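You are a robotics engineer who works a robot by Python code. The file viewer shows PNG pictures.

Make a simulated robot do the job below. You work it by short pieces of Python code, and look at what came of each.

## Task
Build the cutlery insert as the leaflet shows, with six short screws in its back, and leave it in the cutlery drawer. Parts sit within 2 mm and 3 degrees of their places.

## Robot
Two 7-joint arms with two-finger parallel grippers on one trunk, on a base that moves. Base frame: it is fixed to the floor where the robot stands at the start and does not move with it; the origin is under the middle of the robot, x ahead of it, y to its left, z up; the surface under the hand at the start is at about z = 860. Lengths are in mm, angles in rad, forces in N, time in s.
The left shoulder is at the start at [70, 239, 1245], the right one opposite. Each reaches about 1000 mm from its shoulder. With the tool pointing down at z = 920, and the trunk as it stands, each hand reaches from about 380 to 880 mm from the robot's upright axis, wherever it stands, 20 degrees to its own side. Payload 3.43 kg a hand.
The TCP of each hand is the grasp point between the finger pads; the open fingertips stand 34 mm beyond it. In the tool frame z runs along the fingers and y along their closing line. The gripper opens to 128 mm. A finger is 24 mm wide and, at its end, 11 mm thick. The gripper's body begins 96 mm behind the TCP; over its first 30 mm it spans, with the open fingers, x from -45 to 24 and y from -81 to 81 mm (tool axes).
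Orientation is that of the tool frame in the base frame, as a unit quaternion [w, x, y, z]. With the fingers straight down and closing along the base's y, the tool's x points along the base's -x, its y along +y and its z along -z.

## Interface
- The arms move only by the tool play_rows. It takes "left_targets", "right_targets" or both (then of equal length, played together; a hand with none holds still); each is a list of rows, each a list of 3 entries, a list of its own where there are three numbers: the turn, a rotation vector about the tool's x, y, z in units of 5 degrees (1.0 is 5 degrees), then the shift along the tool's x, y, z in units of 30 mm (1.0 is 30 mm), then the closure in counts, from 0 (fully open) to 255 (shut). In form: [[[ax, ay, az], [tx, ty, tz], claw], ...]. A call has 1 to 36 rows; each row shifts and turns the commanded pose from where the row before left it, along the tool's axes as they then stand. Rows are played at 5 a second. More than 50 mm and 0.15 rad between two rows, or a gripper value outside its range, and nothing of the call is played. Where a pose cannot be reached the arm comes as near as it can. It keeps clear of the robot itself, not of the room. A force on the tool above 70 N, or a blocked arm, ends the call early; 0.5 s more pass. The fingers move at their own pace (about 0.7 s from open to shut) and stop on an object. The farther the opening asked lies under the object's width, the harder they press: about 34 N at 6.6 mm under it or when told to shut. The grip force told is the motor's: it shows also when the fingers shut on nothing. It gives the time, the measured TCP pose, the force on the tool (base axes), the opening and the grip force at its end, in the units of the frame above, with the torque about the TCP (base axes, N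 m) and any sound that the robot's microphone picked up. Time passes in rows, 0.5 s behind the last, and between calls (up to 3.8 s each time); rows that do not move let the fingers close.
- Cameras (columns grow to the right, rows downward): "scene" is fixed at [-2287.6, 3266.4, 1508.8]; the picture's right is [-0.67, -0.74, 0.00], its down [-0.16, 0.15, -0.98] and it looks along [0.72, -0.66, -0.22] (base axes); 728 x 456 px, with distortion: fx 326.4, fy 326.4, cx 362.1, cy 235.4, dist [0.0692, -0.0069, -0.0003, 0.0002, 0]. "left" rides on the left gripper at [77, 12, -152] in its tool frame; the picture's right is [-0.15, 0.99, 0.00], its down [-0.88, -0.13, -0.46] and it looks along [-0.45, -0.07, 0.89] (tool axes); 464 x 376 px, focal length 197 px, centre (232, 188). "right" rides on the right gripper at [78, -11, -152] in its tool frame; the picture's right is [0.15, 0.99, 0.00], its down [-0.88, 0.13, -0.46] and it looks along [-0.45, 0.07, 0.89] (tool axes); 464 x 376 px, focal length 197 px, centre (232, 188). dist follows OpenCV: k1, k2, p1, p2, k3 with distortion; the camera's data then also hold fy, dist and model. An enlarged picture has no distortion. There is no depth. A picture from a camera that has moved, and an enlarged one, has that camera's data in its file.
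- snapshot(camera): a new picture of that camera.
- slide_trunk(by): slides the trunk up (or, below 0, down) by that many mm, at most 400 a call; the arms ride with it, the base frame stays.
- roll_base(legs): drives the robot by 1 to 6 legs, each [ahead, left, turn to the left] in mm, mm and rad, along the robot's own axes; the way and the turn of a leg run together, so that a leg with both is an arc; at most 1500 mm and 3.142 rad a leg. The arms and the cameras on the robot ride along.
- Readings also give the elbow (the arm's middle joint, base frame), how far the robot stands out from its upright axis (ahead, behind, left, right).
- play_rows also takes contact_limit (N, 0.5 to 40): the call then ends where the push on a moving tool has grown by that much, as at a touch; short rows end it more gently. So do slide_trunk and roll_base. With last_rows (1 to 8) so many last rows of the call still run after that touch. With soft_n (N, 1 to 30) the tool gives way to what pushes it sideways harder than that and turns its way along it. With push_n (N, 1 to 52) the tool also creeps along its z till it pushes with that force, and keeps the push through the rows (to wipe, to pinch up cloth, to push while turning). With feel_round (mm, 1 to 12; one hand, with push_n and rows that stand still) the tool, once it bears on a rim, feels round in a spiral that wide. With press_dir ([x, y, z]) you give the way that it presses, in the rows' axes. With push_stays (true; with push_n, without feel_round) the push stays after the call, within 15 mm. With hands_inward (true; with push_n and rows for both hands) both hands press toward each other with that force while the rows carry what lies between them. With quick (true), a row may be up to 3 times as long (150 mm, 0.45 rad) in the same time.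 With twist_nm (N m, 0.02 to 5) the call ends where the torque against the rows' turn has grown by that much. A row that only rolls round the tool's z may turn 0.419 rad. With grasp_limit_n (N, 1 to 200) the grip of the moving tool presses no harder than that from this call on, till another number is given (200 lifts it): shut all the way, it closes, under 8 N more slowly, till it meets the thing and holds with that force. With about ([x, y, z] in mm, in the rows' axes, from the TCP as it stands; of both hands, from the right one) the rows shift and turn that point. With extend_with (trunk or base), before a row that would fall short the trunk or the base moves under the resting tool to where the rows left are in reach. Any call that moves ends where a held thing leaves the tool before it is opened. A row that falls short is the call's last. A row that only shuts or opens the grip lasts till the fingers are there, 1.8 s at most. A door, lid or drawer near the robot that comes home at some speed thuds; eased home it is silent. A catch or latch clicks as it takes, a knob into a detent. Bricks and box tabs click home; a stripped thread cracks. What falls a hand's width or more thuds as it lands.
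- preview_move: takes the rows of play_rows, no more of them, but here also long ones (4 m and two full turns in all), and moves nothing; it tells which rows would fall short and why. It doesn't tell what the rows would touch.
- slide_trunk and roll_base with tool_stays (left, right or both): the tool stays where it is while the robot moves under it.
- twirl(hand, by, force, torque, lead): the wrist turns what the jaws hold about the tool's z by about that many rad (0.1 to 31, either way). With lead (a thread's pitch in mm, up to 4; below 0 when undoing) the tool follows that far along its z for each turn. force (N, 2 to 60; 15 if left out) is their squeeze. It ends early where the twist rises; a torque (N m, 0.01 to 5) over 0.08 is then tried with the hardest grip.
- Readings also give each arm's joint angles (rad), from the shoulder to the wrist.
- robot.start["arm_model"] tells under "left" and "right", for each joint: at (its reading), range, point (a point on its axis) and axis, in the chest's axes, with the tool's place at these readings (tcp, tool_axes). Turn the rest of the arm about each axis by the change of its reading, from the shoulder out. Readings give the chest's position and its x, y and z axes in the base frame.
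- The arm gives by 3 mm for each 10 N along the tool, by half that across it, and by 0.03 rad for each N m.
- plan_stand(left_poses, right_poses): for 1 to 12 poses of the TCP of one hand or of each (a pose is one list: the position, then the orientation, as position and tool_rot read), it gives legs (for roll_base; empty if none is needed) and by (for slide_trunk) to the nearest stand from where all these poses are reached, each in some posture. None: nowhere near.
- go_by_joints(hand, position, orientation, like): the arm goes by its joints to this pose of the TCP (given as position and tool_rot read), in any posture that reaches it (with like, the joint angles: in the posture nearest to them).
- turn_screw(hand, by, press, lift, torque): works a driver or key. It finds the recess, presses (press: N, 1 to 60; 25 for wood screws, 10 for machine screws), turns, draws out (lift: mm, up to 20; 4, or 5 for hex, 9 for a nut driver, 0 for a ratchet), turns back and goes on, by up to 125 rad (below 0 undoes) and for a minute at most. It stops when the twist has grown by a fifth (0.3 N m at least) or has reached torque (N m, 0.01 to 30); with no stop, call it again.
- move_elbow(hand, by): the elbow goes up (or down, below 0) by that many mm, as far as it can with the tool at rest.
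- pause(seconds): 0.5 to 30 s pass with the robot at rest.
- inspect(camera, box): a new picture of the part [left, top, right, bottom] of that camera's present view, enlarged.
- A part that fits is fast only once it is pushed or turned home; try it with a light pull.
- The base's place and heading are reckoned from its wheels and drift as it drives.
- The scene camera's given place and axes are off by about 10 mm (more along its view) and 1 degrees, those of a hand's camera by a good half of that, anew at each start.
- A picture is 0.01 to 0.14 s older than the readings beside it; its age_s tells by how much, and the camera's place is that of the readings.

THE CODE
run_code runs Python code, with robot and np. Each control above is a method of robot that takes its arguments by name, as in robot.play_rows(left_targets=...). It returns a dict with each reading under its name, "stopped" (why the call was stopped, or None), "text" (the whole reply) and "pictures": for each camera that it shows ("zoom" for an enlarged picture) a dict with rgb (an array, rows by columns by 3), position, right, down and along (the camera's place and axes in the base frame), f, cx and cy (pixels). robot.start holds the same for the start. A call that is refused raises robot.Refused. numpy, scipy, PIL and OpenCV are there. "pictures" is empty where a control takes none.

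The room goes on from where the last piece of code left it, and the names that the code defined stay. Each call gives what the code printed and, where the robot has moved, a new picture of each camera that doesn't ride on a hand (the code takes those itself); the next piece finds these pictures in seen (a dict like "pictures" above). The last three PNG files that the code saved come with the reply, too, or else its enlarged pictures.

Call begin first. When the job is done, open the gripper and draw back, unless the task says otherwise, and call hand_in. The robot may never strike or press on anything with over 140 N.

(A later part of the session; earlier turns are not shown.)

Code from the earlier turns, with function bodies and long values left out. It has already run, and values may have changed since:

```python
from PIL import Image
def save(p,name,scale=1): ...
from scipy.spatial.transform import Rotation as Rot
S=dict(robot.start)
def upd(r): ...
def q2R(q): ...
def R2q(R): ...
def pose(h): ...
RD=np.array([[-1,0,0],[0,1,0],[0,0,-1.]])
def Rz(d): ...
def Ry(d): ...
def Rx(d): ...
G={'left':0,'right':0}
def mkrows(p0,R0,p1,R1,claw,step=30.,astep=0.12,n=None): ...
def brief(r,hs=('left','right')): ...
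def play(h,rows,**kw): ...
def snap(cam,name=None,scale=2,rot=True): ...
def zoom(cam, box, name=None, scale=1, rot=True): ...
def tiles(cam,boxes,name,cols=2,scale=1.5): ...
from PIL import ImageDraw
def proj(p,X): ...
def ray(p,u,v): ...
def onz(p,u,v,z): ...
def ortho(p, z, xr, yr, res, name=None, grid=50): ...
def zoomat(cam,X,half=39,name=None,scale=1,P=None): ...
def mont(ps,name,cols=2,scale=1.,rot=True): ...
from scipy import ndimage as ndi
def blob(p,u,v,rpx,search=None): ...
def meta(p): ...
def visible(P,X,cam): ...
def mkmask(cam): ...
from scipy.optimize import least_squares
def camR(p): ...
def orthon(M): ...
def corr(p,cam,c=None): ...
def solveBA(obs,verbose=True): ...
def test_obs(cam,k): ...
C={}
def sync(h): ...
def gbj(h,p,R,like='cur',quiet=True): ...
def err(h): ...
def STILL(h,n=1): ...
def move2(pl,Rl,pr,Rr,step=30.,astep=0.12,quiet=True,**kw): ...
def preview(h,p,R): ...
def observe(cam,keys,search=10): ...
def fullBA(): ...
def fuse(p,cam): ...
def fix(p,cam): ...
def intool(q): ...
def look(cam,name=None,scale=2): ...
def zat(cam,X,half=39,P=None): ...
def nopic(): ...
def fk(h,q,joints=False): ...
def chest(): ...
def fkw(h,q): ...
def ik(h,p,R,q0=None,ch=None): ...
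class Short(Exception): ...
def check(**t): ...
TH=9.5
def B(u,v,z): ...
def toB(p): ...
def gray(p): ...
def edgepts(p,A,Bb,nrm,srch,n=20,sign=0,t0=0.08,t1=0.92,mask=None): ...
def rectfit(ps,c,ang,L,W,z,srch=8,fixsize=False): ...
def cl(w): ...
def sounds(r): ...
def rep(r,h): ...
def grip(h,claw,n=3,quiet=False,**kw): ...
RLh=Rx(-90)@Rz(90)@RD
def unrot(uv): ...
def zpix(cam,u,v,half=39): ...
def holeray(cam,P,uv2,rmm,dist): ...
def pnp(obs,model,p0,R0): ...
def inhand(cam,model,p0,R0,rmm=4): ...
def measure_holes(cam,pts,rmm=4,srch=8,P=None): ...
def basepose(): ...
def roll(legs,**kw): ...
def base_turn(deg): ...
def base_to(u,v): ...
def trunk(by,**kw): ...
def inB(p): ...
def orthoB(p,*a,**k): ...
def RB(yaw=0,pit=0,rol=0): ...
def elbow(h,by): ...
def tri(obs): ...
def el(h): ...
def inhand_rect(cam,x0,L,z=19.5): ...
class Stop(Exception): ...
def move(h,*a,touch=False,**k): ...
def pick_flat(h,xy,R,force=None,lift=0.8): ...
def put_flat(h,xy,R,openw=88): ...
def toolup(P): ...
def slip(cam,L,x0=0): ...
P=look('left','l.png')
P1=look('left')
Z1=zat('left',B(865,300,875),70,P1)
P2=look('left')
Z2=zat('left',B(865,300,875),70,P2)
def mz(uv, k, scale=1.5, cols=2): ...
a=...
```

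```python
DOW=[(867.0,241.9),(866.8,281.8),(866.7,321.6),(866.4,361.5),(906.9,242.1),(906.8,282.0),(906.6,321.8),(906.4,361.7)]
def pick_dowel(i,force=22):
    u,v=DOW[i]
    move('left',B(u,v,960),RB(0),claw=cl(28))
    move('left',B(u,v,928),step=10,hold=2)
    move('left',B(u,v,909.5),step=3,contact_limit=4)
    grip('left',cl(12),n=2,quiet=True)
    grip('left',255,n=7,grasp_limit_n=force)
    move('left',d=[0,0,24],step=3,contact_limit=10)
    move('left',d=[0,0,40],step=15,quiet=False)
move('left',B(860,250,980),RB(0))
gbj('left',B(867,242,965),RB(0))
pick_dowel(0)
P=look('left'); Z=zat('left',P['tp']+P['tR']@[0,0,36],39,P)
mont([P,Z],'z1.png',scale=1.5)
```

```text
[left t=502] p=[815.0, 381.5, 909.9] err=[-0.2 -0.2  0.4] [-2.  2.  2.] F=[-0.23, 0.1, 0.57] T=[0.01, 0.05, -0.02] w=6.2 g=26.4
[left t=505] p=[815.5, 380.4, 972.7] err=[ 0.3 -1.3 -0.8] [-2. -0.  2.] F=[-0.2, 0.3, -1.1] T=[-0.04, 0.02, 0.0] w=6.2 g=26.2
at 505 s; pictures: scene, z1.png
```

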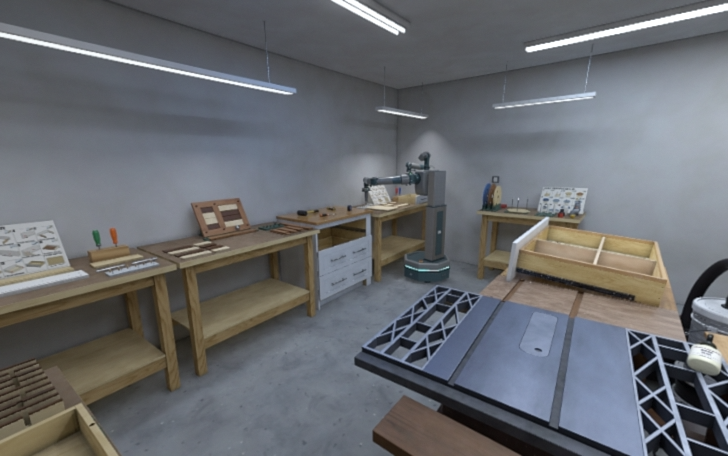

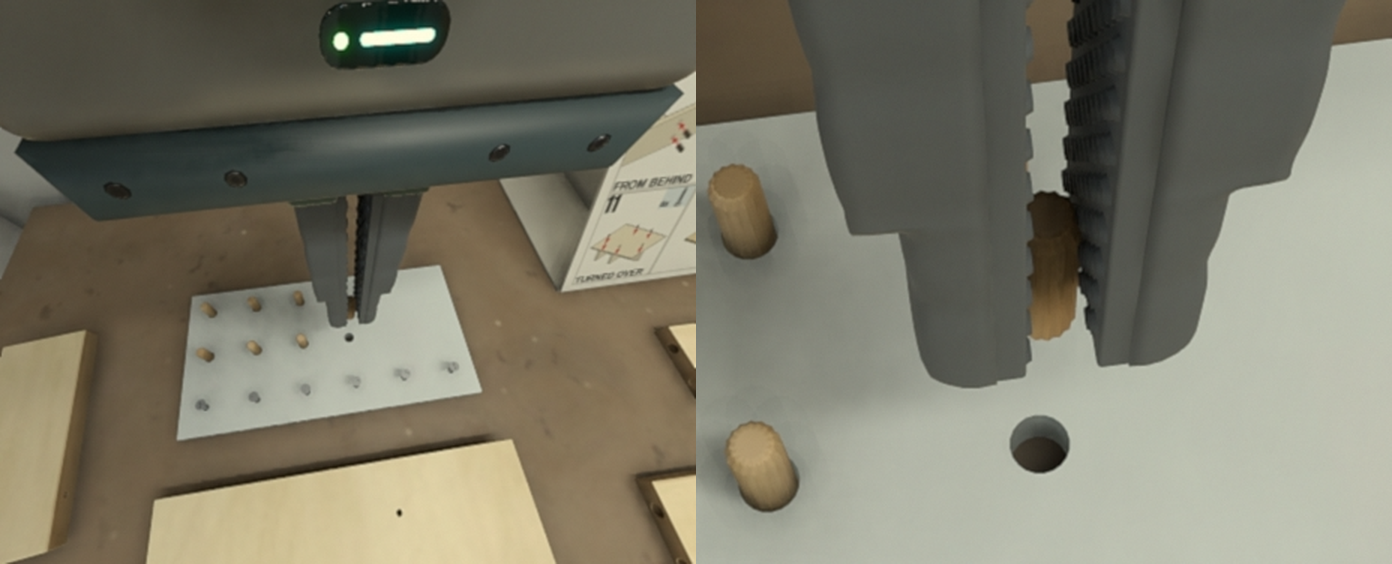

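```python
def meas_dowel(Z,zt=19.6,L=30):
    T=intool(Z); zb=zt+L
    xs=np.arange(-25,15,0.05); out=[]
    rgb=ndi.gaussian_filter(T['rgb'].astype(float),(0.7,0.7,0)); sat=(rgb[...,0]-rgb[...,2])/(rgb.sum(2)/3+1)
    prof=0
    for y in(-0.6,0,0.6):
        uv,_=proj(T,np.stack([xs,xs*0+y,xs*0+zb-0.8],1)); prof=prof+ndi.map_coordinates(sat,[uv[:,1]-.5,uv[:,0]-.5],order=1)/3
    m=prof>0.35; lab,n=ndi.label(m); k=lab[np.argmin(np.abs(xs+3))]
    xn=xs[lab==k].max()
    prof=0
    for y in(-0.6,0,0.6):
        uv,_=proj(T,np.stack([xs,xs*0+y,xs*0+zt+0.8],1)); prof=prof+ndi.map_coordinates(sat,[uv[:,1]-.5,uv[:,0]-.5],order=1)/3
    m=prof>0.35; lab,n=ndi.label(m); k=lab[np.argmin(np.abs(xs-3))]
    xf=xs[lab==k].min()
    print('dowel x bottom %.2f top %.2f'%(xn-4,xf+4)); return xn-4,xf+4
def overlay(p,segs,scale=2,rot=True):
    im=Image.fromarray(p['rgb']).resize((464*scale,376*scale),Image.LANCZOS); D=ImageDraw.Draw(im)
    for s in segs:
        uv,_=proj(p,np.array(s,float)); D.line([tuple(x) for x in uv*scale],fill=(255,0,0),width=1)
    return im.rotate(180) if rot else im
def circ(c,r,ax=2):
    t=np.linspace(0,2*np.pi,40); return np.array(c)+r*np.stack([np.cos(t),np.sin(t),0*t],1)
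xb,xt=meas_dowel(Z)
ov=overlay(intool(Z),[circ([xb,0,48.8],4),circ([xt,0,20.4],4)]+[[[12,s*3.1,34],[12,s*3.1,-20]] for s in(1,-1)]+[[[12,-14,34],[12,14,34]]])
move('left',B(620,50,1000),RB(0))
move('left',B(560,-70,1000),RB(0),hold=2)
P=look('left')
mont([ov,orthoB(P,875.2,[420,700],[-290,100],0.42,None,20)],'z1.png',scale=0.8)
```

```text
dowel x bottom -1.90 top 0.10
at 510 s; pictures: scene, z1.png
```

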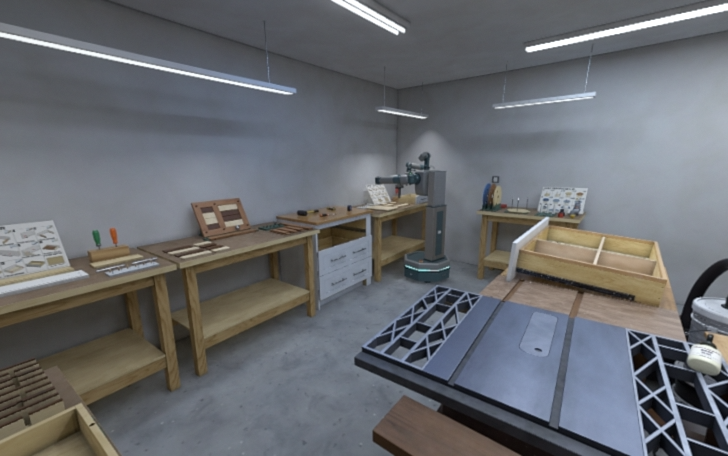

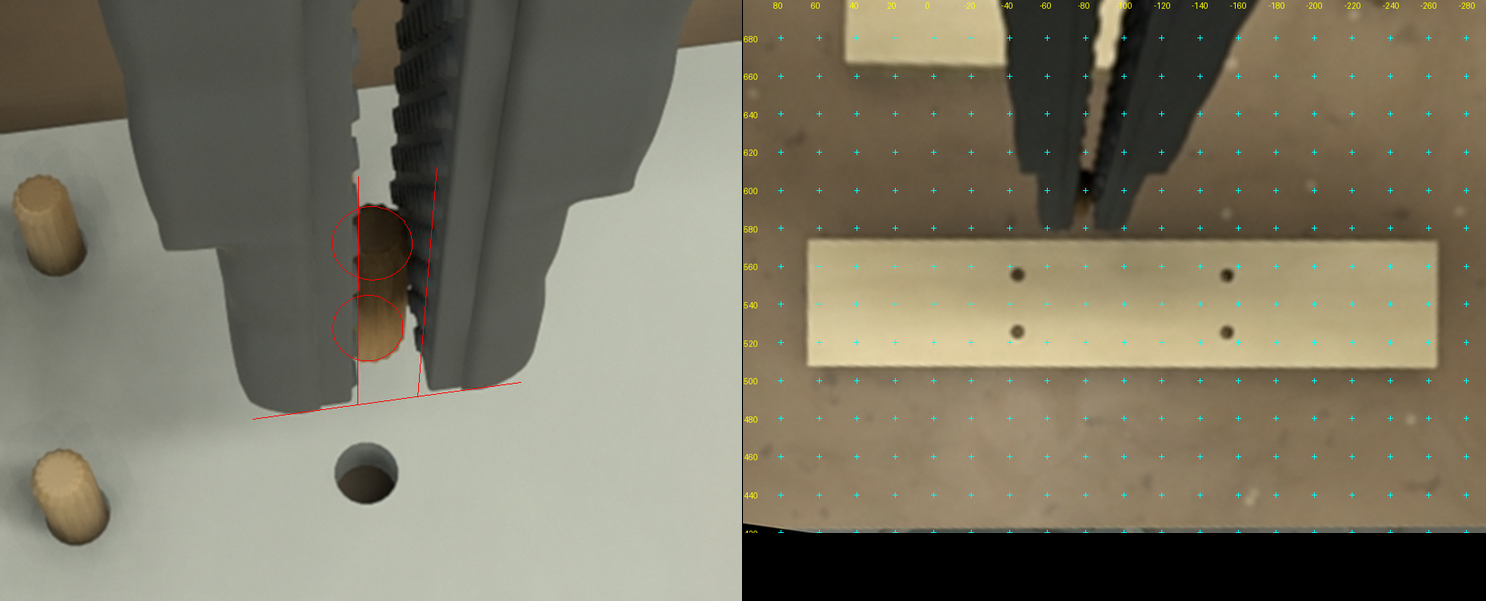

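```python
H=[B(540.5+a,-99.5+b,875.2) for b in(55,-55) for a in(-15,15)]
H=measure_holes('left',H,P=P); print([toB(h).round(2) for h in H])
move('left',B(600,-20,1150),RB(0))
grip('right',0,n=1,quiet=True)
move('right',B(600,-260,1160),Rz(TH)@Rx(45)@Rz(-90)@RD); el('right')
move('right',B(600,-160,1110),Rz(TH)@Rx(85)@Rz(-90)@RD,hold=3); el('right')
P=look('right'); tp,tR=pose('left')
Z=zat('right',tp+tR@[0,0,36],39,P)
def rectify(Z,o,ax_up,ax_left,xr,yr,res,grid=5,off=0):
    n=np.cross(ax_up,ax_left); M=np.array([ax_up,ax_left,n]); q=dict(Z); q['position']=M@(Z['position']-o)
    for k in('right','down','along'): q[k]=M@Z[k]
    return ortho(q,off,xr,yr,res,None,grid)
rectify(Z,tp,-tR[:,2],tR[:,0],[-60,-10],[-25,25],0.08).save('z1.png')
```

```text
[array([525.68, -44.01, 875.2 ]), array([555.7, -44.1, 875.2]), array([ 525.42, -153.94,  875.2 ]), array([ 555.42, -154.02,  875.2 ])]
right elbow [ 330. -629. 1275.] [1.656, 0.894, -1.459, 1.869, -0.885, 1.189, -0.883]
right elbow [ 330. -602. 1109.] [1.087, 0.805, -1.199, 1.874, -0.527, 0.829, -1.354]
at 519 s; pictures: scene, z1.png
```

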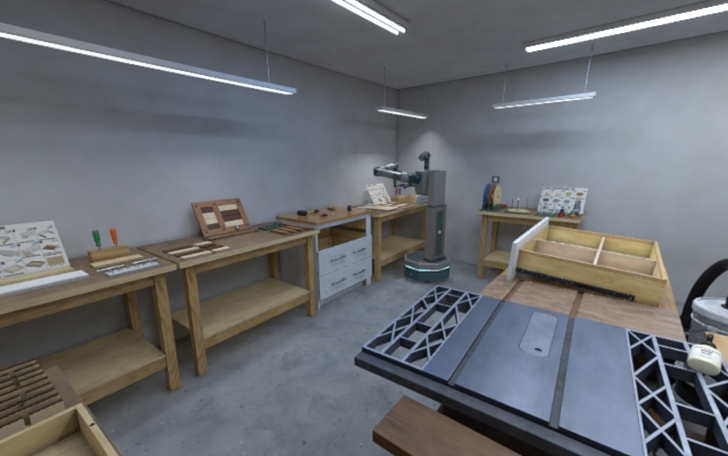

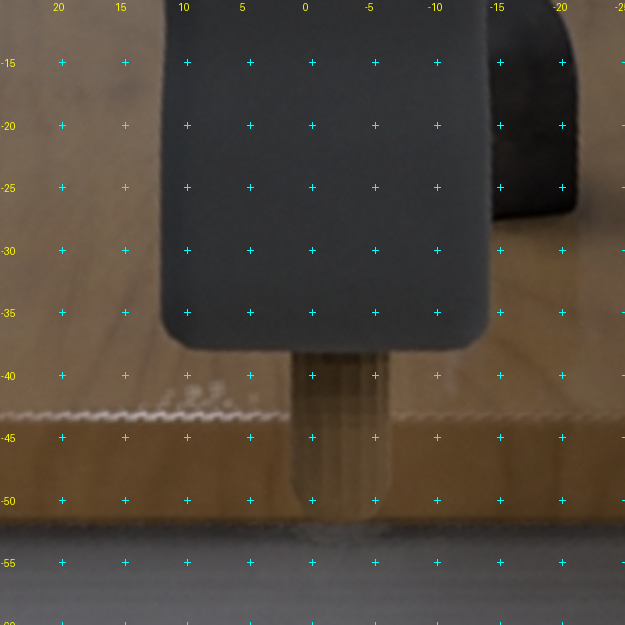

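```python
def meas_dowel(Z,zt=19.8,L=30,ch=2.5):
    T=intool(Z); zb=zt+L
    xs=np.arange(-25,15,0.05)
    rgb=ndi.gaussian_filter(T['rgb'].astype(float),(0.7,0.7,0)); sat=(rgb[...,0]-rgb[...,2])/(rgb.sum(2)/3+1)
    res=[]
    for zz,x0,f in((zb-ch,-3,np.max),(zt+ch,3,np.min)):
        prof=0
        for y in(-0.6,0,0.6):
            uv,_=proj(T,np.stack([xs,xs*0+y,xs*0+zz],1)); prof=prof+ndi.map_coordinates(sat,[uv[:,1]-.5,uv[:,0]-.5],order=1)/3
        lab,n=ndi.label(prof>0.35); k=lab[np.argmin(np.abs(xs-x0))]
        res.append(f(xs[lab==k]))
    print('dowel x bottom %.2f top %.2f'%(res[0]-4,res[1]+4)); return res[0]-4,res[1]+4
move('right',B(600,-260,1160),Rz(TH)@Rx(45)@Rz(-90)@RD)
move('right',B(560,-400,1160),RB(-60)); el('right')
def hole_in_tool(h,X,rmm=4):
    P=look(h); Z=zat(h,X,39,P); (u,v),zc=proj(Z,X); b=blob(Z,u,v,rmm*Z['f']/zc,6*Z['f']/zc)
    if b is None: raise Stop('no hole')
    W=onz(Z,b[0],b[1],X[2]); return Z['tR'].T@(W-Z['tp']),W,Z
def aim_dowel(X,xb,R):
    move('left',X+R@[-xb,0,0]+[0,0,130],R)
    move('left',X+R@[-xb,0,0]+[0,0,88],R,step=10,hold=3)
    t,W,Z=hole_in_tool('left',X)
    # where the hole lies from the tool's true axis, put on the commanded pose
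    off=Z['tR']@(t-[xb,0,0]); off[2]=0
    print('hole in tool',t.round(2),'offset',toB(off).round(2),'world',toB(W).round(2))
    tgt=C['left'][0]+off; 
    return tgt,W
tgt,W=aim_dowel(H[3],-1.2,RB(0))
move('left',[tgt[0],tgt[1],875.2+53],step=6,contact_limit=4,hold=2,quiet=False)
P=look('left'); Za=zat('left',P['tp']+P['tR']@[5,0,45],39,P)
t,W2,Z=hole_in_tool('left',H[2]); print('other hole in tool',t.round(2))
r=move('left',d=[0,0,-12],step=0.7,contact_limit=6,touch=True,quiet=False)
P=look('left'); Zb=zat('left',P['tp']+P['tR']@[5,0,45],39,P)
mont([Za,Zb],'z1.png',scale=1.5)
```

```text
right elbow [ 317. -630. 1334.] [1.876, 0.902, -1.552, 1.967, -1.293, 1.73, -1.236]
hole in tool [-1.55 -0.84 88.56] offset [ 0.33 -0.74  0.  ] world [ 556.24 -153.91  875.2 ]
[left t=529] p=[572.9, -60.5, 928.7] err=[0.4 0.6 0.5] [0. 0. 2.] F=[0.75, -0.26, 0.0] T=[0.03, 0.02, -0.05] w=6.2 g=26.6
other hole in tool [29.45  0.13 53.87]
[left t=533] p=[572.5, -59.6, 919.9] err=[0.  1.5 0. ] [-0.  2.  2.] F=[0.1, -0.3, -0.1] T=[0.04, -0.02, 0.02] w=6.2 g=26.4
    stopped in row 17 (left hand): the force on the tool changed by as much as was asked; the commanded pose now lies on the row's line, as far along as the tool got
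at 533 s; pictures: scene, z1.png
```

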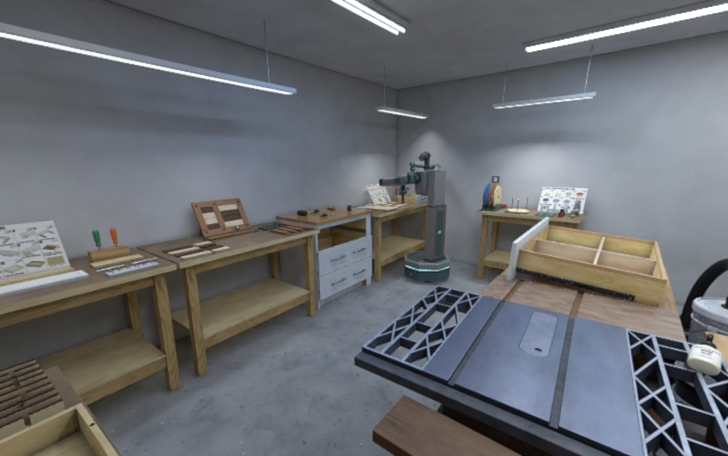

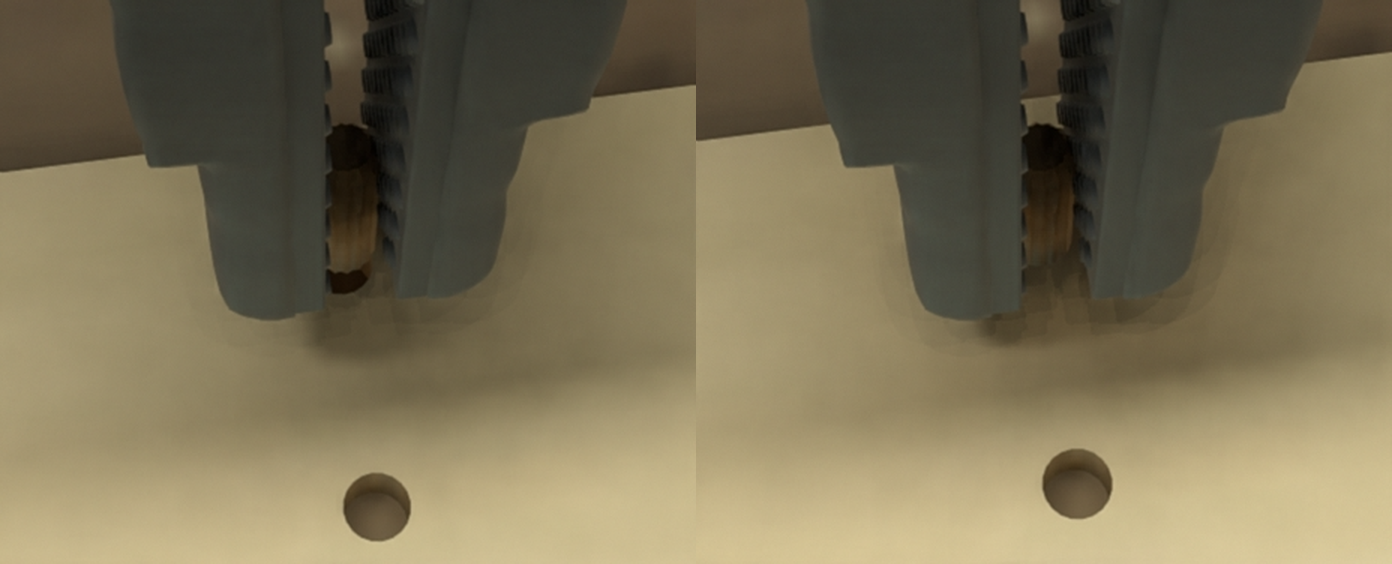

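```python
def push(h,n,rows=8,**kw):
    r=upd(robot.play_rows(**{h+'_targets':STILL(h,rows)},push_n=n,**kw)); 
    p0,R0=C[h]; dz=(pose(h)[0]-p0)@R0[:,2]; C[h]=(p0+R0[:,2]*dz,R0)
    rep(r,h); return r
def depth_by_cam(h,X):
    t,W,Z=hole_in_tool(h,X); return t
push('left',15)
P=look('left'); Za=zat('left',P['tp']+P['tR']@[5,0,45],39,P)
push('left',25)
P=look('left'); Zb=zat('left',P['tp']+P['tR']@[5,0,45],39,P)
mont([Za,Zb],'z1.png',scale=1.5)
```

```text
[left t=535] p=[573.2, -60.0, 915.6] err=[0.7 1.1 0. ] [0. 0. 2.] F=[-1.2, 2.33, 12.24] T=[0.05, 0.02, -0.01] w=6.2 g=26.6
[left t=536] p=[572.1, -59.9, 908.0] err=[-0.4  1.2  0. ] [-2. -4.  2.] F=[-1.01, 3.06, 17.47] T=[0.08, 0.1, 0.02] w=6.2 g=26.8
at 536 s; pictures: scene, z1.png
```

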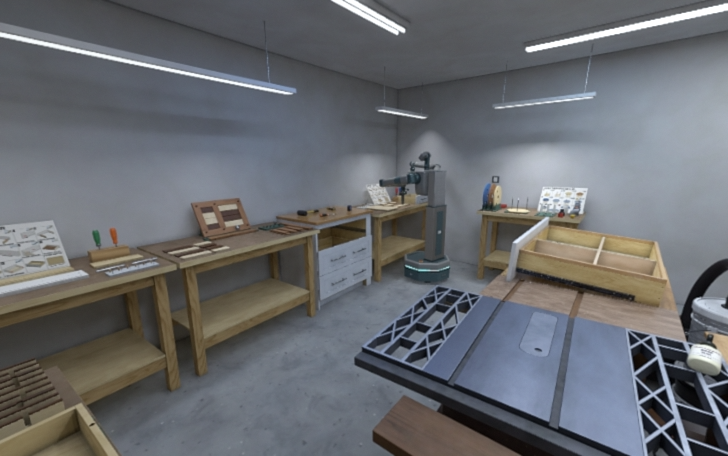

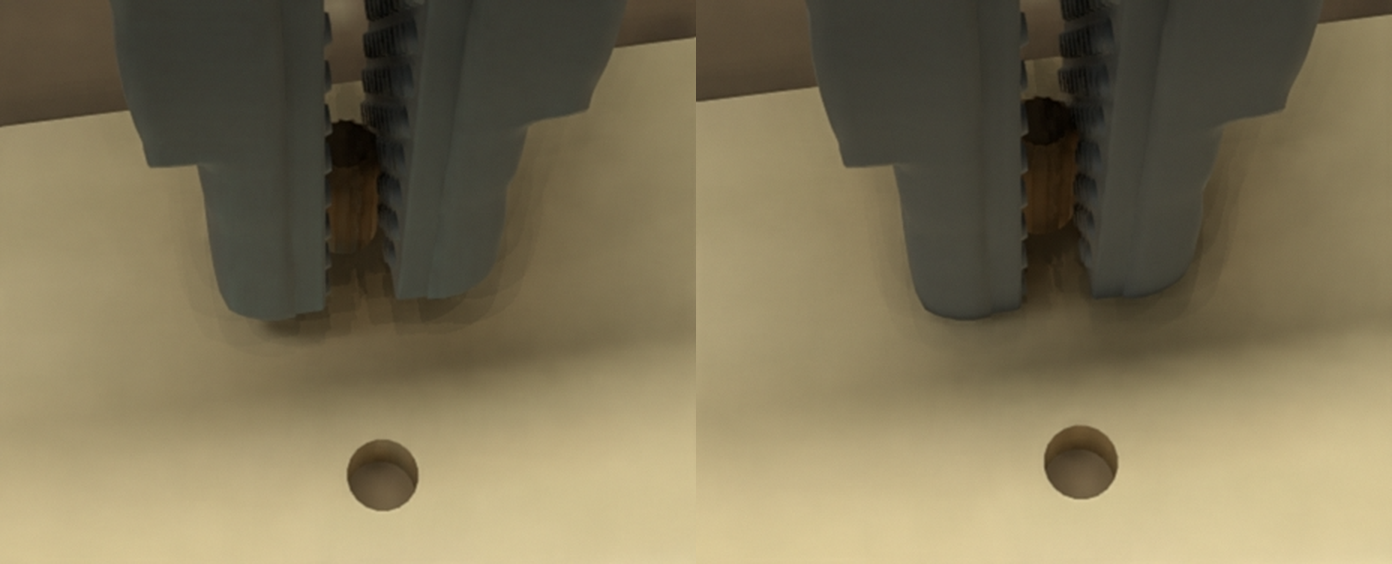

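```python
grip('left',cl(24),n=3)
gx=C['left'][0].copy()
move('left',[gx[0],gx[1],945],step=8)
gbj('left',[gx[0],gx[1],946],RB(0))
grip('left',255,n=4,quiet=True)
move('left',[gx[0],gx[1],936],step=3,contact_limit=3,touch=True)
move('left',[gx[0],gx[1],922],step=0.7,contact_limit=2.5,touch=True)
for f in(10,20,30,45): push('left',f,rows=10)
move('left',[gx[0],gx[1],940],step=4)
move('left',[gx[0],gx[1],920],step=0.7,contact_limit=2.5,touch=True)
move('left',[gx[0],gx[1],980],step=10,claw=cl(40),hold=3)
P=look('left'); Zb=zat('left',H[3]+[-10,0,5],39,P)
mont([P,Zb],'z1.png',scale=1.5)
```

```text
[left t=538] p=[573.2, -61.0, 909.8] err=[0.7 0.1 1.8] [ 0. -2.  2.] F=[0.18, 0.14, -0.11] T=[-0.02, -0.01, -0.01] w=24.5 g=0.0
LARGE ERR
[left t=540] p=[573.5, -60.7, 933.5] err=[  1.    0.4 -11.5] [ 0. -2.  2.] F=[0.4, -0.3, -0.2] T=[0.0, -0.01, -0.02] w=24.5 g=0.0
[left t=547] p=[572.5, -61.5, 930.2] err=[ 0.  -0.4  0. ] [4. 0. 2.] F=[0.1, -0.5, -1.6] T=[0.0, -0.01, 0.02] w=0.0 g=0.7
    stopped in row 11 (left hand): the force on the tool changed by as much as was asked; the commanded pose now lies on the row's line, as far along as the tool got
[left t=549] p=[572.6, -61.3, 930.1] err=[ 0.1 -0.2  0. ] [2. 0. 2.] F=[-1.96, 0.91, 9.36] T=[0.03, 0.05, 0.01] w=0.0 g=1.1
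[left t=551] p=[572.5, -62.0, 927.5] err=[ 0.  -0.9  0. ] [ 6. -3.  0.] F=[-2.32, 2.64, 17.94] T=[0.18, 0.05, -0.01] w=0.0 g=1.2
[left t=553] p=[572.4, -62.0, 927.4] err=[-0.1 -0.9  0. ] [ 6. -3.  0.] F=[-3.51, 3.74, 28.83] T=[0.18, 0.06, -0.01] w=0.0 g=1.3
[left t=556] p=[572.4, -62.0, 927.3] err=[-0.1 -0.9  0. ] [ 4. -4.  0.] F=[-4.99, 4.71, 42.77] T=[0.21, 0.1, 0.03] w=0.0 g=0.9
LARGE ERR
[left t=557] p=[572.6, -62.1, 927.4] err=[  0.1  -1.  -12.6] [ 8. -1.  0.] F=[-2.3, 3.3, 17.1] T=[0.13, 0.06, 0.02] w=0.0 g=1.3
[left t=558] p=[572.9, -63.8, 929.4] err=[ 0.4 -2.7  0. ] [ 4. -2.  2.] F=[-0.4, 1.2, 1.7] T=[0.01, -0.03, -0.02] w=0.0 g=0.5
    stopped in row 4 (left hand): the force on the tool changed by as much as was asked; the commanded pose now lies on the row's line, as far along as the tool got
at 560 s; pictures: scene, z1.png
```

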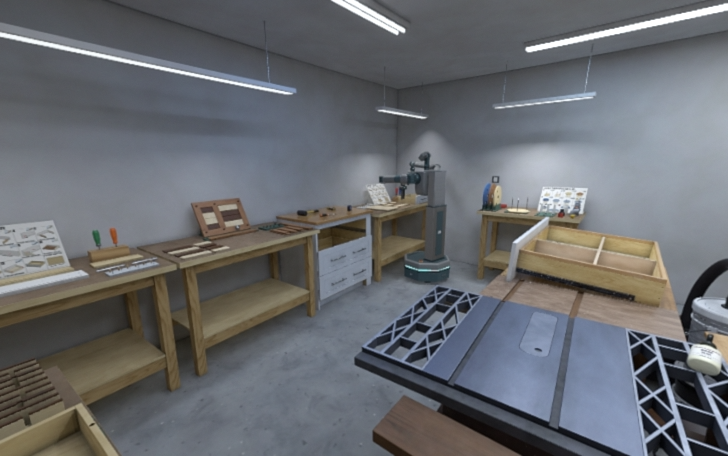

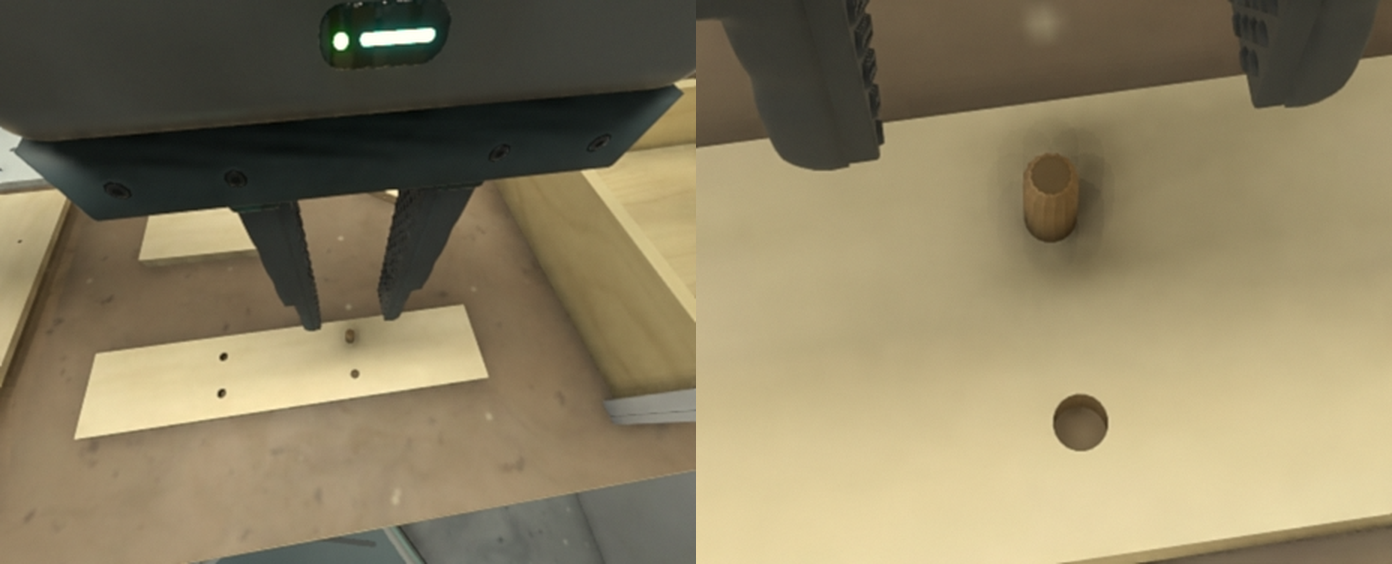

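```python
def push(h,n,rows=8,quiet=False,**kw):
    r=upd(robot.play_rows(**{h+'_targets':STILL(h,rows)},push_n=n,**kw)); 
    p0,R0=C[h]; dz=(pose(h)[0]-p0)@R0[:,2]; C[h]=(p0+R0[:,2]*dz,R0)
    if not quiet or r['stopped']: rep(r,h)
    F=-np.array(r.get(h+'_mean force',r[h+'_force']))@R0[:,2]
    C[h]=(C[h][0]+R0[:,2]*(2+0.42*max(F,0)),R0)
    return r
def backoff(h,mm,step=4):
    """draw back along the tool's z to mm behind the measured place, then set the commanded pose anew"""
    p0,R0=C[h]; dz=(pose(h)[0]-p0)@R0[:,2]; tgt=p0+R0[:,2]*(dz-mm)
    rows=mkrows(p0,R0,tgt,R0,G[h],step); r=play(h,rows); sounds(r)
    if r['stopped']: sync(h); raise Stop(r['stopped'])
    gbj(h,tgt,R0)
def fetch_dowel(i):
    u,v=DOW[i]
    move('left',B(u-20,v,1000),RB(0),claw=cl(28))
    gbj('left',B(u,v,965),RB(0))
    pick_dowel(i,force=25)
    assert 5<S['left_width']<8.5
    P=look('left'); Z=zat('left',P['tp']+P['tR']@[0,0,36],39,P)
    xb,xt=meas_dowel(Z); assert abs(xb)<4 and abs(xb-xt)<2.5
    return xb
def set_dowel(X,xb,R,fhome=28):
    z0=X[2]
    tgt,W=aim_dowel(X,xb,R)
    move('left',[tgt[0],tgt[1],z0+54],step=6,contact_limit=4,hold=2)
    r=move('left',d=[0,0,-14],step=0.7,contact_limit=7,touch=True)
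    dep=z0+49.8-S['left_position'][2]; print('depth at touch %.1f'%dep)
    if dep<3: raise Stop('dowel not in')
    move('left',d=[0,0,-5],step=0.7); rep(upd(robot.pause(seconds=0.5)),'left')
    grip('left',cl(24),n=3,quiet=True)
    backoff('left',32,step=8)
    g=C['left'][0]+R@[xb,0,0]
    grip('left',255,n=4,quiet=True)
    move('left',[g[0],g[1],z0+64],step=3,contact_limit=3,touch=True) if C['left'][0][2]>z0+65 else None
    move('left',[g[0],g[1],z0+48],step=0.7,contact_limit=2.5,touch=True)
    push('left',fhome,rows=14); top=S['left_position'][2]-34-z0
    backoff('left',45,step=5)
    print('dowel stands %.1f proud'%top); return top
gbj('left',B(556,-154,1000),RB(0))
xb=fetch_dowel(1)
move('left',B(640,0,1020),RB(0))
set_dowel(H[2],xb,RB(0))
grip('left',cl(40),quiet=True)
P=look('left'); Zb=zat('left',H[3]+[-10,0,5],39,P)
mont([P,Zb],'z1.png',scale=1.2)
```

```text
[left t=574] p=[808.6, 420.7, 909.5] err=[ 0.2 -0.3  0. ] [-4. -0. -2.] F=[0.07, 0.46, 0.34] T=[0.03, 0.01, -0.02] w=6.4 g=25.3
[left t=577] p=[807.4, 420.2, 974.3] err=[-1.  -0.8  0.8] [-4.  2.  0.] F=[0.1, 0.1, -0.8] T=[0.0, 0.03, -0.01] w=6.4 g=24.5
dowel x bottom -0.70 top -0.20
hole in tool [-1.15  0.34 88.99] offset [0.48 0.37 0.  ] world [ 526.19 -154.92  875.2 ]
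[left t=591] p=[542.7, -65.9, 918.6] err=[-0.6 -1.1  0. ] [0. 0. 0.] F=[0.4, -0.4, -0.4] T=[-0.04, -0.01, -0.02] w=6.4 g=25.0
    stopped in row 20 (left hand): the force on the tool changed by as much as was asked; the commanded pose now lies on the row's line, as far along as the tool got
depth at touch 6.4
LARGE ERR
[left t=592] p=[543.7, -65.3, 919.5] err=[ 0.4 -0.5  5.9] [2. 2. 0.] F=[-3.2, 3.0, 10.1] T=[0.1, 0.11, -0.06] w=6.4 g=25.5
[left t=593] p=[543.8, -65.4, 919.3] err=[ 0.5 -0.6  5.7] [4. 2. 0.] F=[-3.06, 2.74, 9.4] T=[0.12, 0.12, 0.02] w=6.4 g=25.5
[left t=603] p=[543.3, -64.7, 933.1] err=[-0.7 -0.   0. ] [4. 4. 0.] F=[-0.6, 0.3, -0.1] T=[-0.02, 0.01, 0.01] w=0.0 g=26.6
    stopped in row 12 (left hand): the force on the tool changed by as much as was asked; the commanded pose now lies on the row's line, as far along as the tool got
[left t=606] p=[543.7, -66.0, 928.3] err=[-0.3 -1.3  0. ] [ 4. -2.  2.] F=[-2.07, 3.89, 23.41] T=[0.21, 0.07, -0.01] w=0.0 g=26.2
dowel stands 19.1 proud
at 611 s; pictures: scene, z1.png
```

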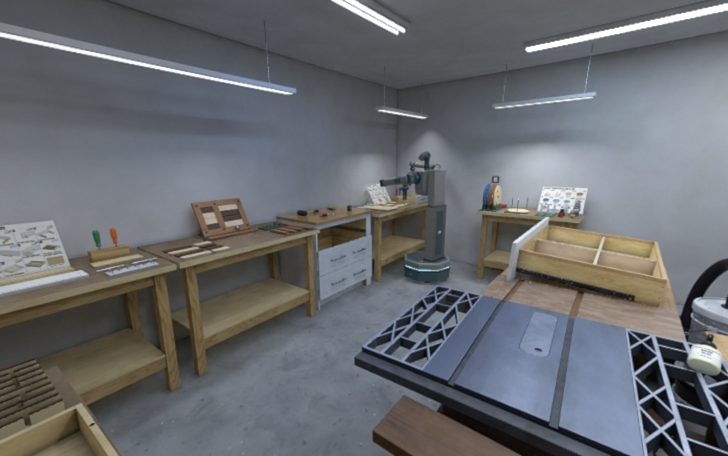

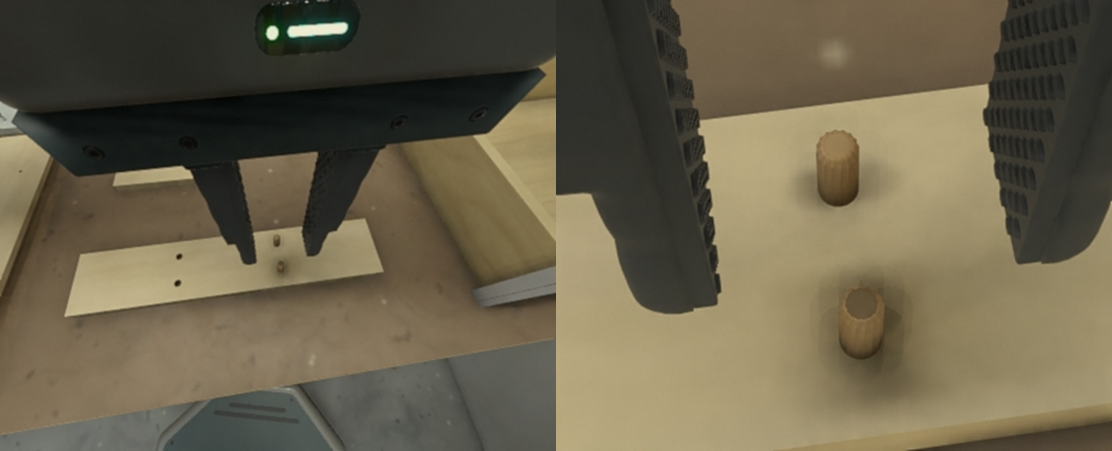

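```python
move('left',B(640,-30,1040),RB(45),claw=cl(88))
move('left',B(700,-25,990),RB(90),hold=2); el('left')
P=look('left','l.png')
L2=rectfit(P,B(700,-32,0)[:2],TH+90,153,66,875.2,fixsize=True); print(toB([*L2[:2],0]))
Rg=Rz(L2[2])@RD
pick_flat('left',L2[:2],Rg,force=14,lift=0.5)
slip('left',153)
move('left',d=[0,0,12],step=4); slip('left',153)
move('left',d=[0,0,60],step=10); slip('left',153)
P=look('left','l2.png')
```

```text
left elbow [ 640.  307. 1196.] [1.415, 0.534, -1.401, 1.827, -1.682, 1.688, -0.068]
rect [694.71  85.79  98.2  152.99  66.  ] n [20, 20, 20, 20] mad 0.07
[699.3390961  -30.04522978   0.        ]
[left t=621] p=[694.2, 86.9, 893.1] err=[-0.5  1.1  0. ] [-1. -2.  5.] F=[-0.1, -0.2, 0.3] T=[0.01, 0.01, 0.03] w=87.7 g=0.1
    stopped in row 7 (left hand): the force on the tool changed by as much as was asked; the commanded pose now lies on the row's line, as far along as the tool got
[left t=625] p=[695.3, 85.8, 894.3] err=[0.6 0.  0.7] [ 3.  3. -0.] F=[-0.1, -0.04, 0.02] T=[-0.02, 0.0, 0.01] w=65.9 g=13.5
t 624.6 top face at tool z [] w 65.9 g 13.5
t 625.6 top face at tool z [] w 65.9 g 13.5
t 627.2 top face at tool z [] w 65.9 g 13.3
at 627 s; pictures: scene, l.png, l2.png
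```

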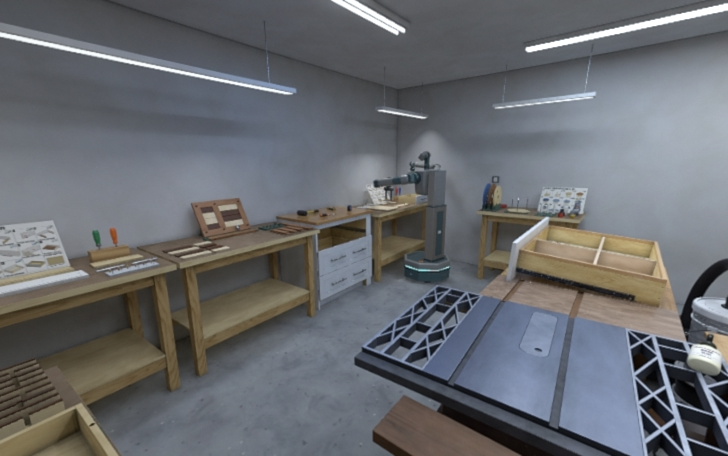

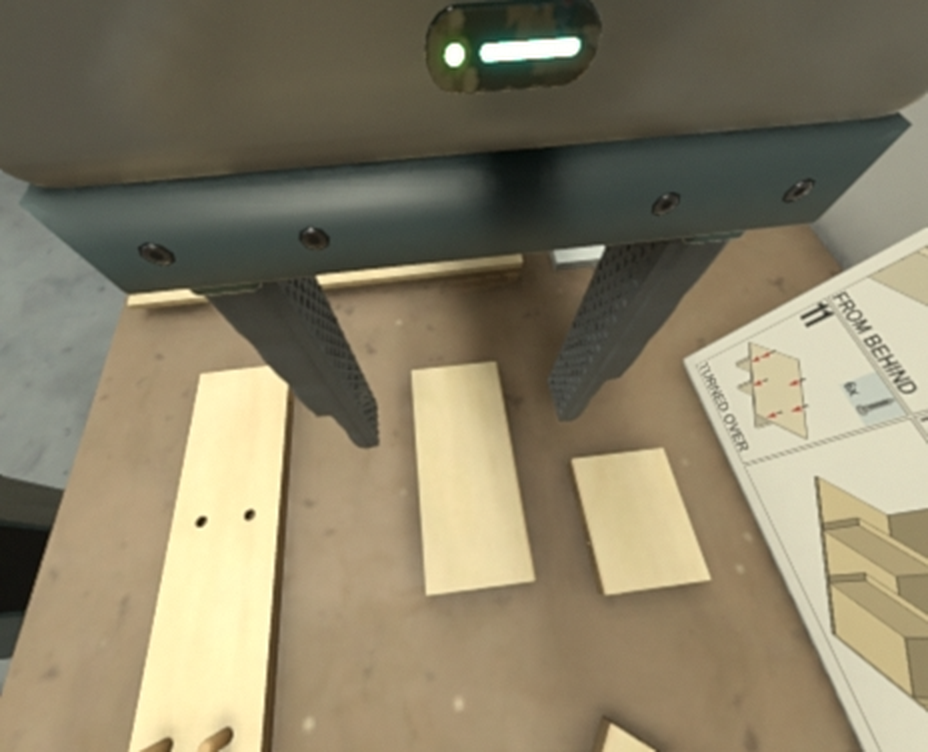

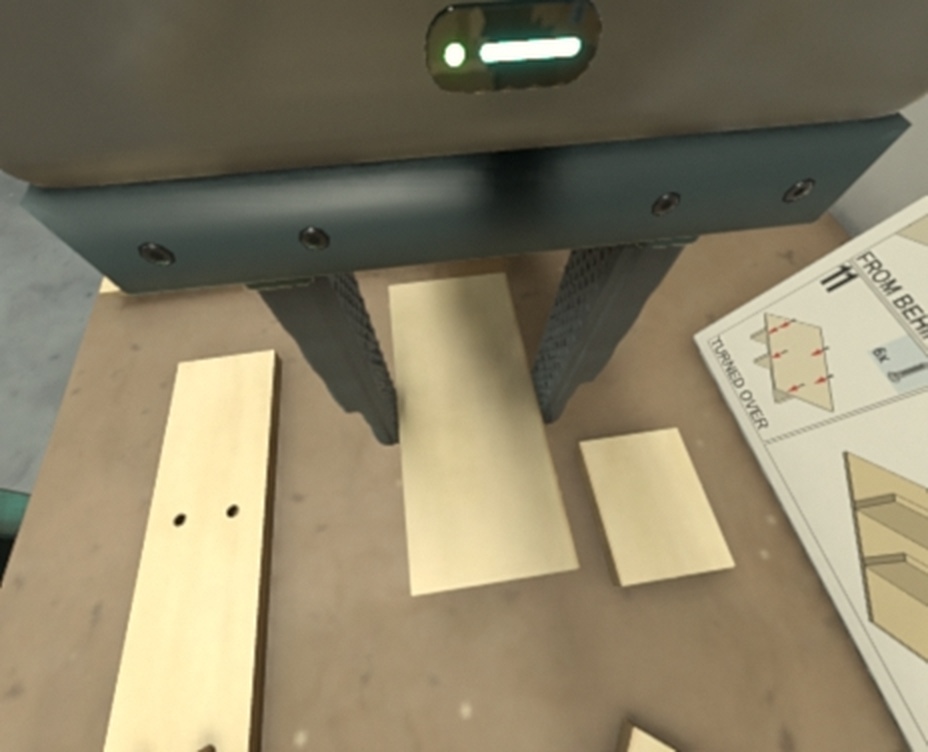

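```python
def find_edges(p,A,Bb,srch_mm,n=14,sign=0,ref=None,t0=.06,t1=.94,mask=None):
    g=gray(p);H_,W_=g.shape;out=[]
    for t in np.linspace(t0,t1,n):
        X=A+(Bb-A)*t; uv,zc=proj(p,np.array([X,X+(Bb-A)*1e-3]))
        if zc[0]<20: continue
        d=uv[1]-uv[0]
        if np.linalg.norm(d)<1e-9: continue
        d/=np.linalg.norm(d); nn=np.array([-d[1],d[0]])
        if ref is not None:
            r_,_=proj(p,X+ref*0.5)
            if (r_-uv[0])@nn<0: nn=-nn
        s=max(srch_mm*p['f']/zc[0],2.5); ss=np.arange(-s,s+1e-6,0.25); pts=uv[0]+ss[:,None]*nn
        if pts[:,0].min()<2 or pts[:,0].max()>W_-2 or pts[:,1].min()<2 or pts[:,1].max()>H_-2: continue
        pr=sum(ndi.map_coordinates(g,[pts[:,1]-.5+k*d[1],pts[:,0]-.5+k*d[0]],order=1,mode='nearest') for k in(-1.5,-0.5,0.5,1.5))/4
        gr=np.gradient(ndi.gaussian_filter1d(pr,2,mode='nearest'))*4
        gr=np.abs(gr) if sign==0 else gr*sign
        k=np.argmax(gr)
        if k<2 or k>len(ss)-3 or gr[k]<1.2: continue
        lo=hi=k
        while lo>0 and gr[lo]>0.5*gr[k]: lo-=1
        while hi<len(ss)-1 and gr[hi]>0.5*gr[k]: hi+=1
        w=np.clip(gr[lo:hi+1]-0.5*gr[k],0,None)
        out.append(uv[0]+nn*(ss[lo:hi+1]*w).sum()/w.sum())
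    return out
def track(pics,segs,p,R,srch=(5,1.5),sig=(20,20,20,200,200,200),n=14,verbose=True):
    """segs: (A,B[,sign,outward]) in the object's frame; sig: prior, mm and mrad, along the object's axes"""
    p0=np.array(p,float);R0=R.copy();x=np.zeros(6);sig=np.array(sig,float)
    def cur(x): return p0+R0@x[:3],R0@Rot.from_rotvec(x[3:]/1000).as_matrix()
    for s in srch:
        pc,Rc=cur(x);E=[]
        for P_ in pics:
            for j,sg in enumerate(segs):
                A,Bb=np.array(sg[0],float),np.array(sg[1],float)
                sign=sg[2] if len(sg)>2 else 0; ref=Rc@np.array(sg[3],float) if len(sg)>3 else None
                pts=find_edges(P_,pc+Rc@A,pc+Rc@Bb,s,n,sign,ref)
                if pts: E.append((P_,A,Bb,np.array([ray(P_,*q) for q in pts]),j))
        def res(x):
            pc,Rc=cur(x);out=[]
            for P_,A,Bb,rs,j in E:
                a=pc+Rc@A-P_['position'];d=Rc@(Bb-A); cr=np.cross(rs,d); out.append((cr@a)/np.linalg.norm(cr,axis=1))
            return np.concatenate(out)
        so=least_squares(lambda x:np.r_[res(x),x/sig*0.3],x,loss='cauchy',f_scale=max(s/8,0.15),x_scale=[1,1,1,10,10,10]); x=so.x
    r=res(x)
    if verbose:
        cnt=[0]*len(segs);i=0
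        for e in E: cnt[e[4]]+=int((np.abs(r[i:i+len(e[3])])<0.35).sum()); i+=len(e[3])
        print(' track shift',x[:3].round(2),'turn deg',np.degrees(x[3:]/1000).round(2),'inl',cnt,'of',len(r),'mad %.2f'%np.median(np.abs(r)))
    return cur(x)
def face(L,W,z=0,sign=-1):
    a,b=L/2,W/2
    return [([a,-b,z],[a,b,z],sign,[1,0,0]),([-a,-b,z],[-a,b,z],sign,[-1,0,0]),([-a,b,z],[a,b,z],sign,[0,1,0]),([-a,-b,z],[a,-b,z],sign,[0,-1,0])]
def held_flat(h,L,p=None,R=None,sign=-1):
    if p is None: p=np.array([0,0,19.5]);R=np.eye(3)
    P=look(h); ps=[intool(zat(h,P['tp']+P['tR']@(p+R@[x,0,0]),62,P)) for x in(-L/4-5,L/4+5)]
    p,R=track(ps,face(L,66,sign=sign),p,R); print('  held at',p.round(2),np.degrees(Rot.from_matrix(R).as_rotvec()).round(2)); return p,R
hp=held_flat('left',152.5)
RLB=Rz(TH)@RLh
move('left',B(660,10,1080),Rz(TH)@Rx(-45)@Rz(90)@RD,step=15,astep=0.07); el('left')
move('left',B(620,20,1080),RLB,step=15,astep=0.07,hold=2); el('left')
hp=held_flat('left',152.5,*hp,sign=0)
grip('right',cl(50),quiet=True)
move('right',B(580,-200,1240),RB(0)); el('right')
P=look('right','r.png')
```

```text
track shift [ 0.7  -0.36  0.89] turn deg [ 0.19 -0.4  -0.09] inl [10, 14, 13, 16] of 56 mad 0.02
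  held at [ 0.7  -0.36 20.39] [ 0.19 -0.4  -0.09]
[left t=630] p=[667.1, 107.9, 1038.2] err=[0. 0. 0.] [0. 0. 0.] F=[0.2, -0.9, -0.5] T=[0.03, 0.0, 0.02] w=51.4 g=0.0
    stopped in row 10 (left hand): the held thing left the tool; the commanded pose is now the measured one
Traceback (most recent call last):
  File "code54", line 59, in <module>
    move('left',B(660,10,1080),Rz(TH)@Rx(-45)@Rz(90)@RD,step=15,astep=0.07); el('left')
    ~~~~^^^^^^^^^^^^^^^^^^^^^^^^^^^^^^^^^^^^^^^^^^^^^^^^^^^^^^^^^^^^^^^^^^^
  File "code40", line 6, in move
    if r['stopped'] and not(touch and 'as much as was asked' in r['stopped']) and not k.get('push_n'): raise Stop(r['stopped'])
                                                                                                       ^^^^^^^^^^^^^^^^^^^^^^^^
Stop: stopped in row 10 (left hand): the held thing left the tool; the commanded pose is now the measured one
at 630 s; pictures: scene, 958_zoom.png, 959_zoom.png
```

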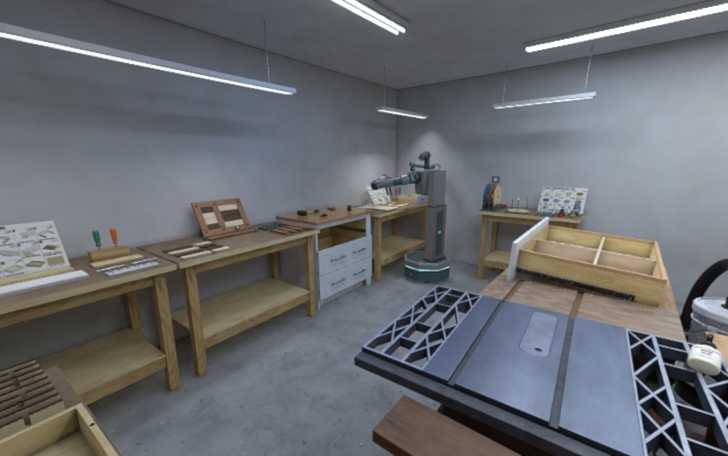

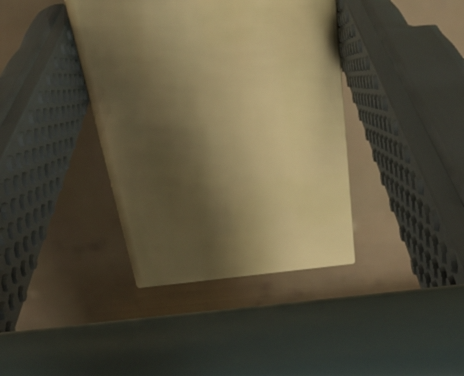

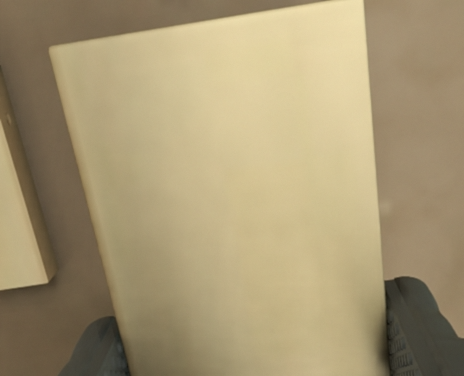

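```python
print(S['stopped'])
P0=look('left','l0.png')
grip('left',cl(88),quiet=True)
gbj('left',B(680,-10,1080),RB(90))
P=look('left','l.png')
```

```text
stopped in row 10 (left hand): the held thing left the tool; the commanded pose is now the measured one
at 635 s; pictures: scene, l0.png, l.png
```

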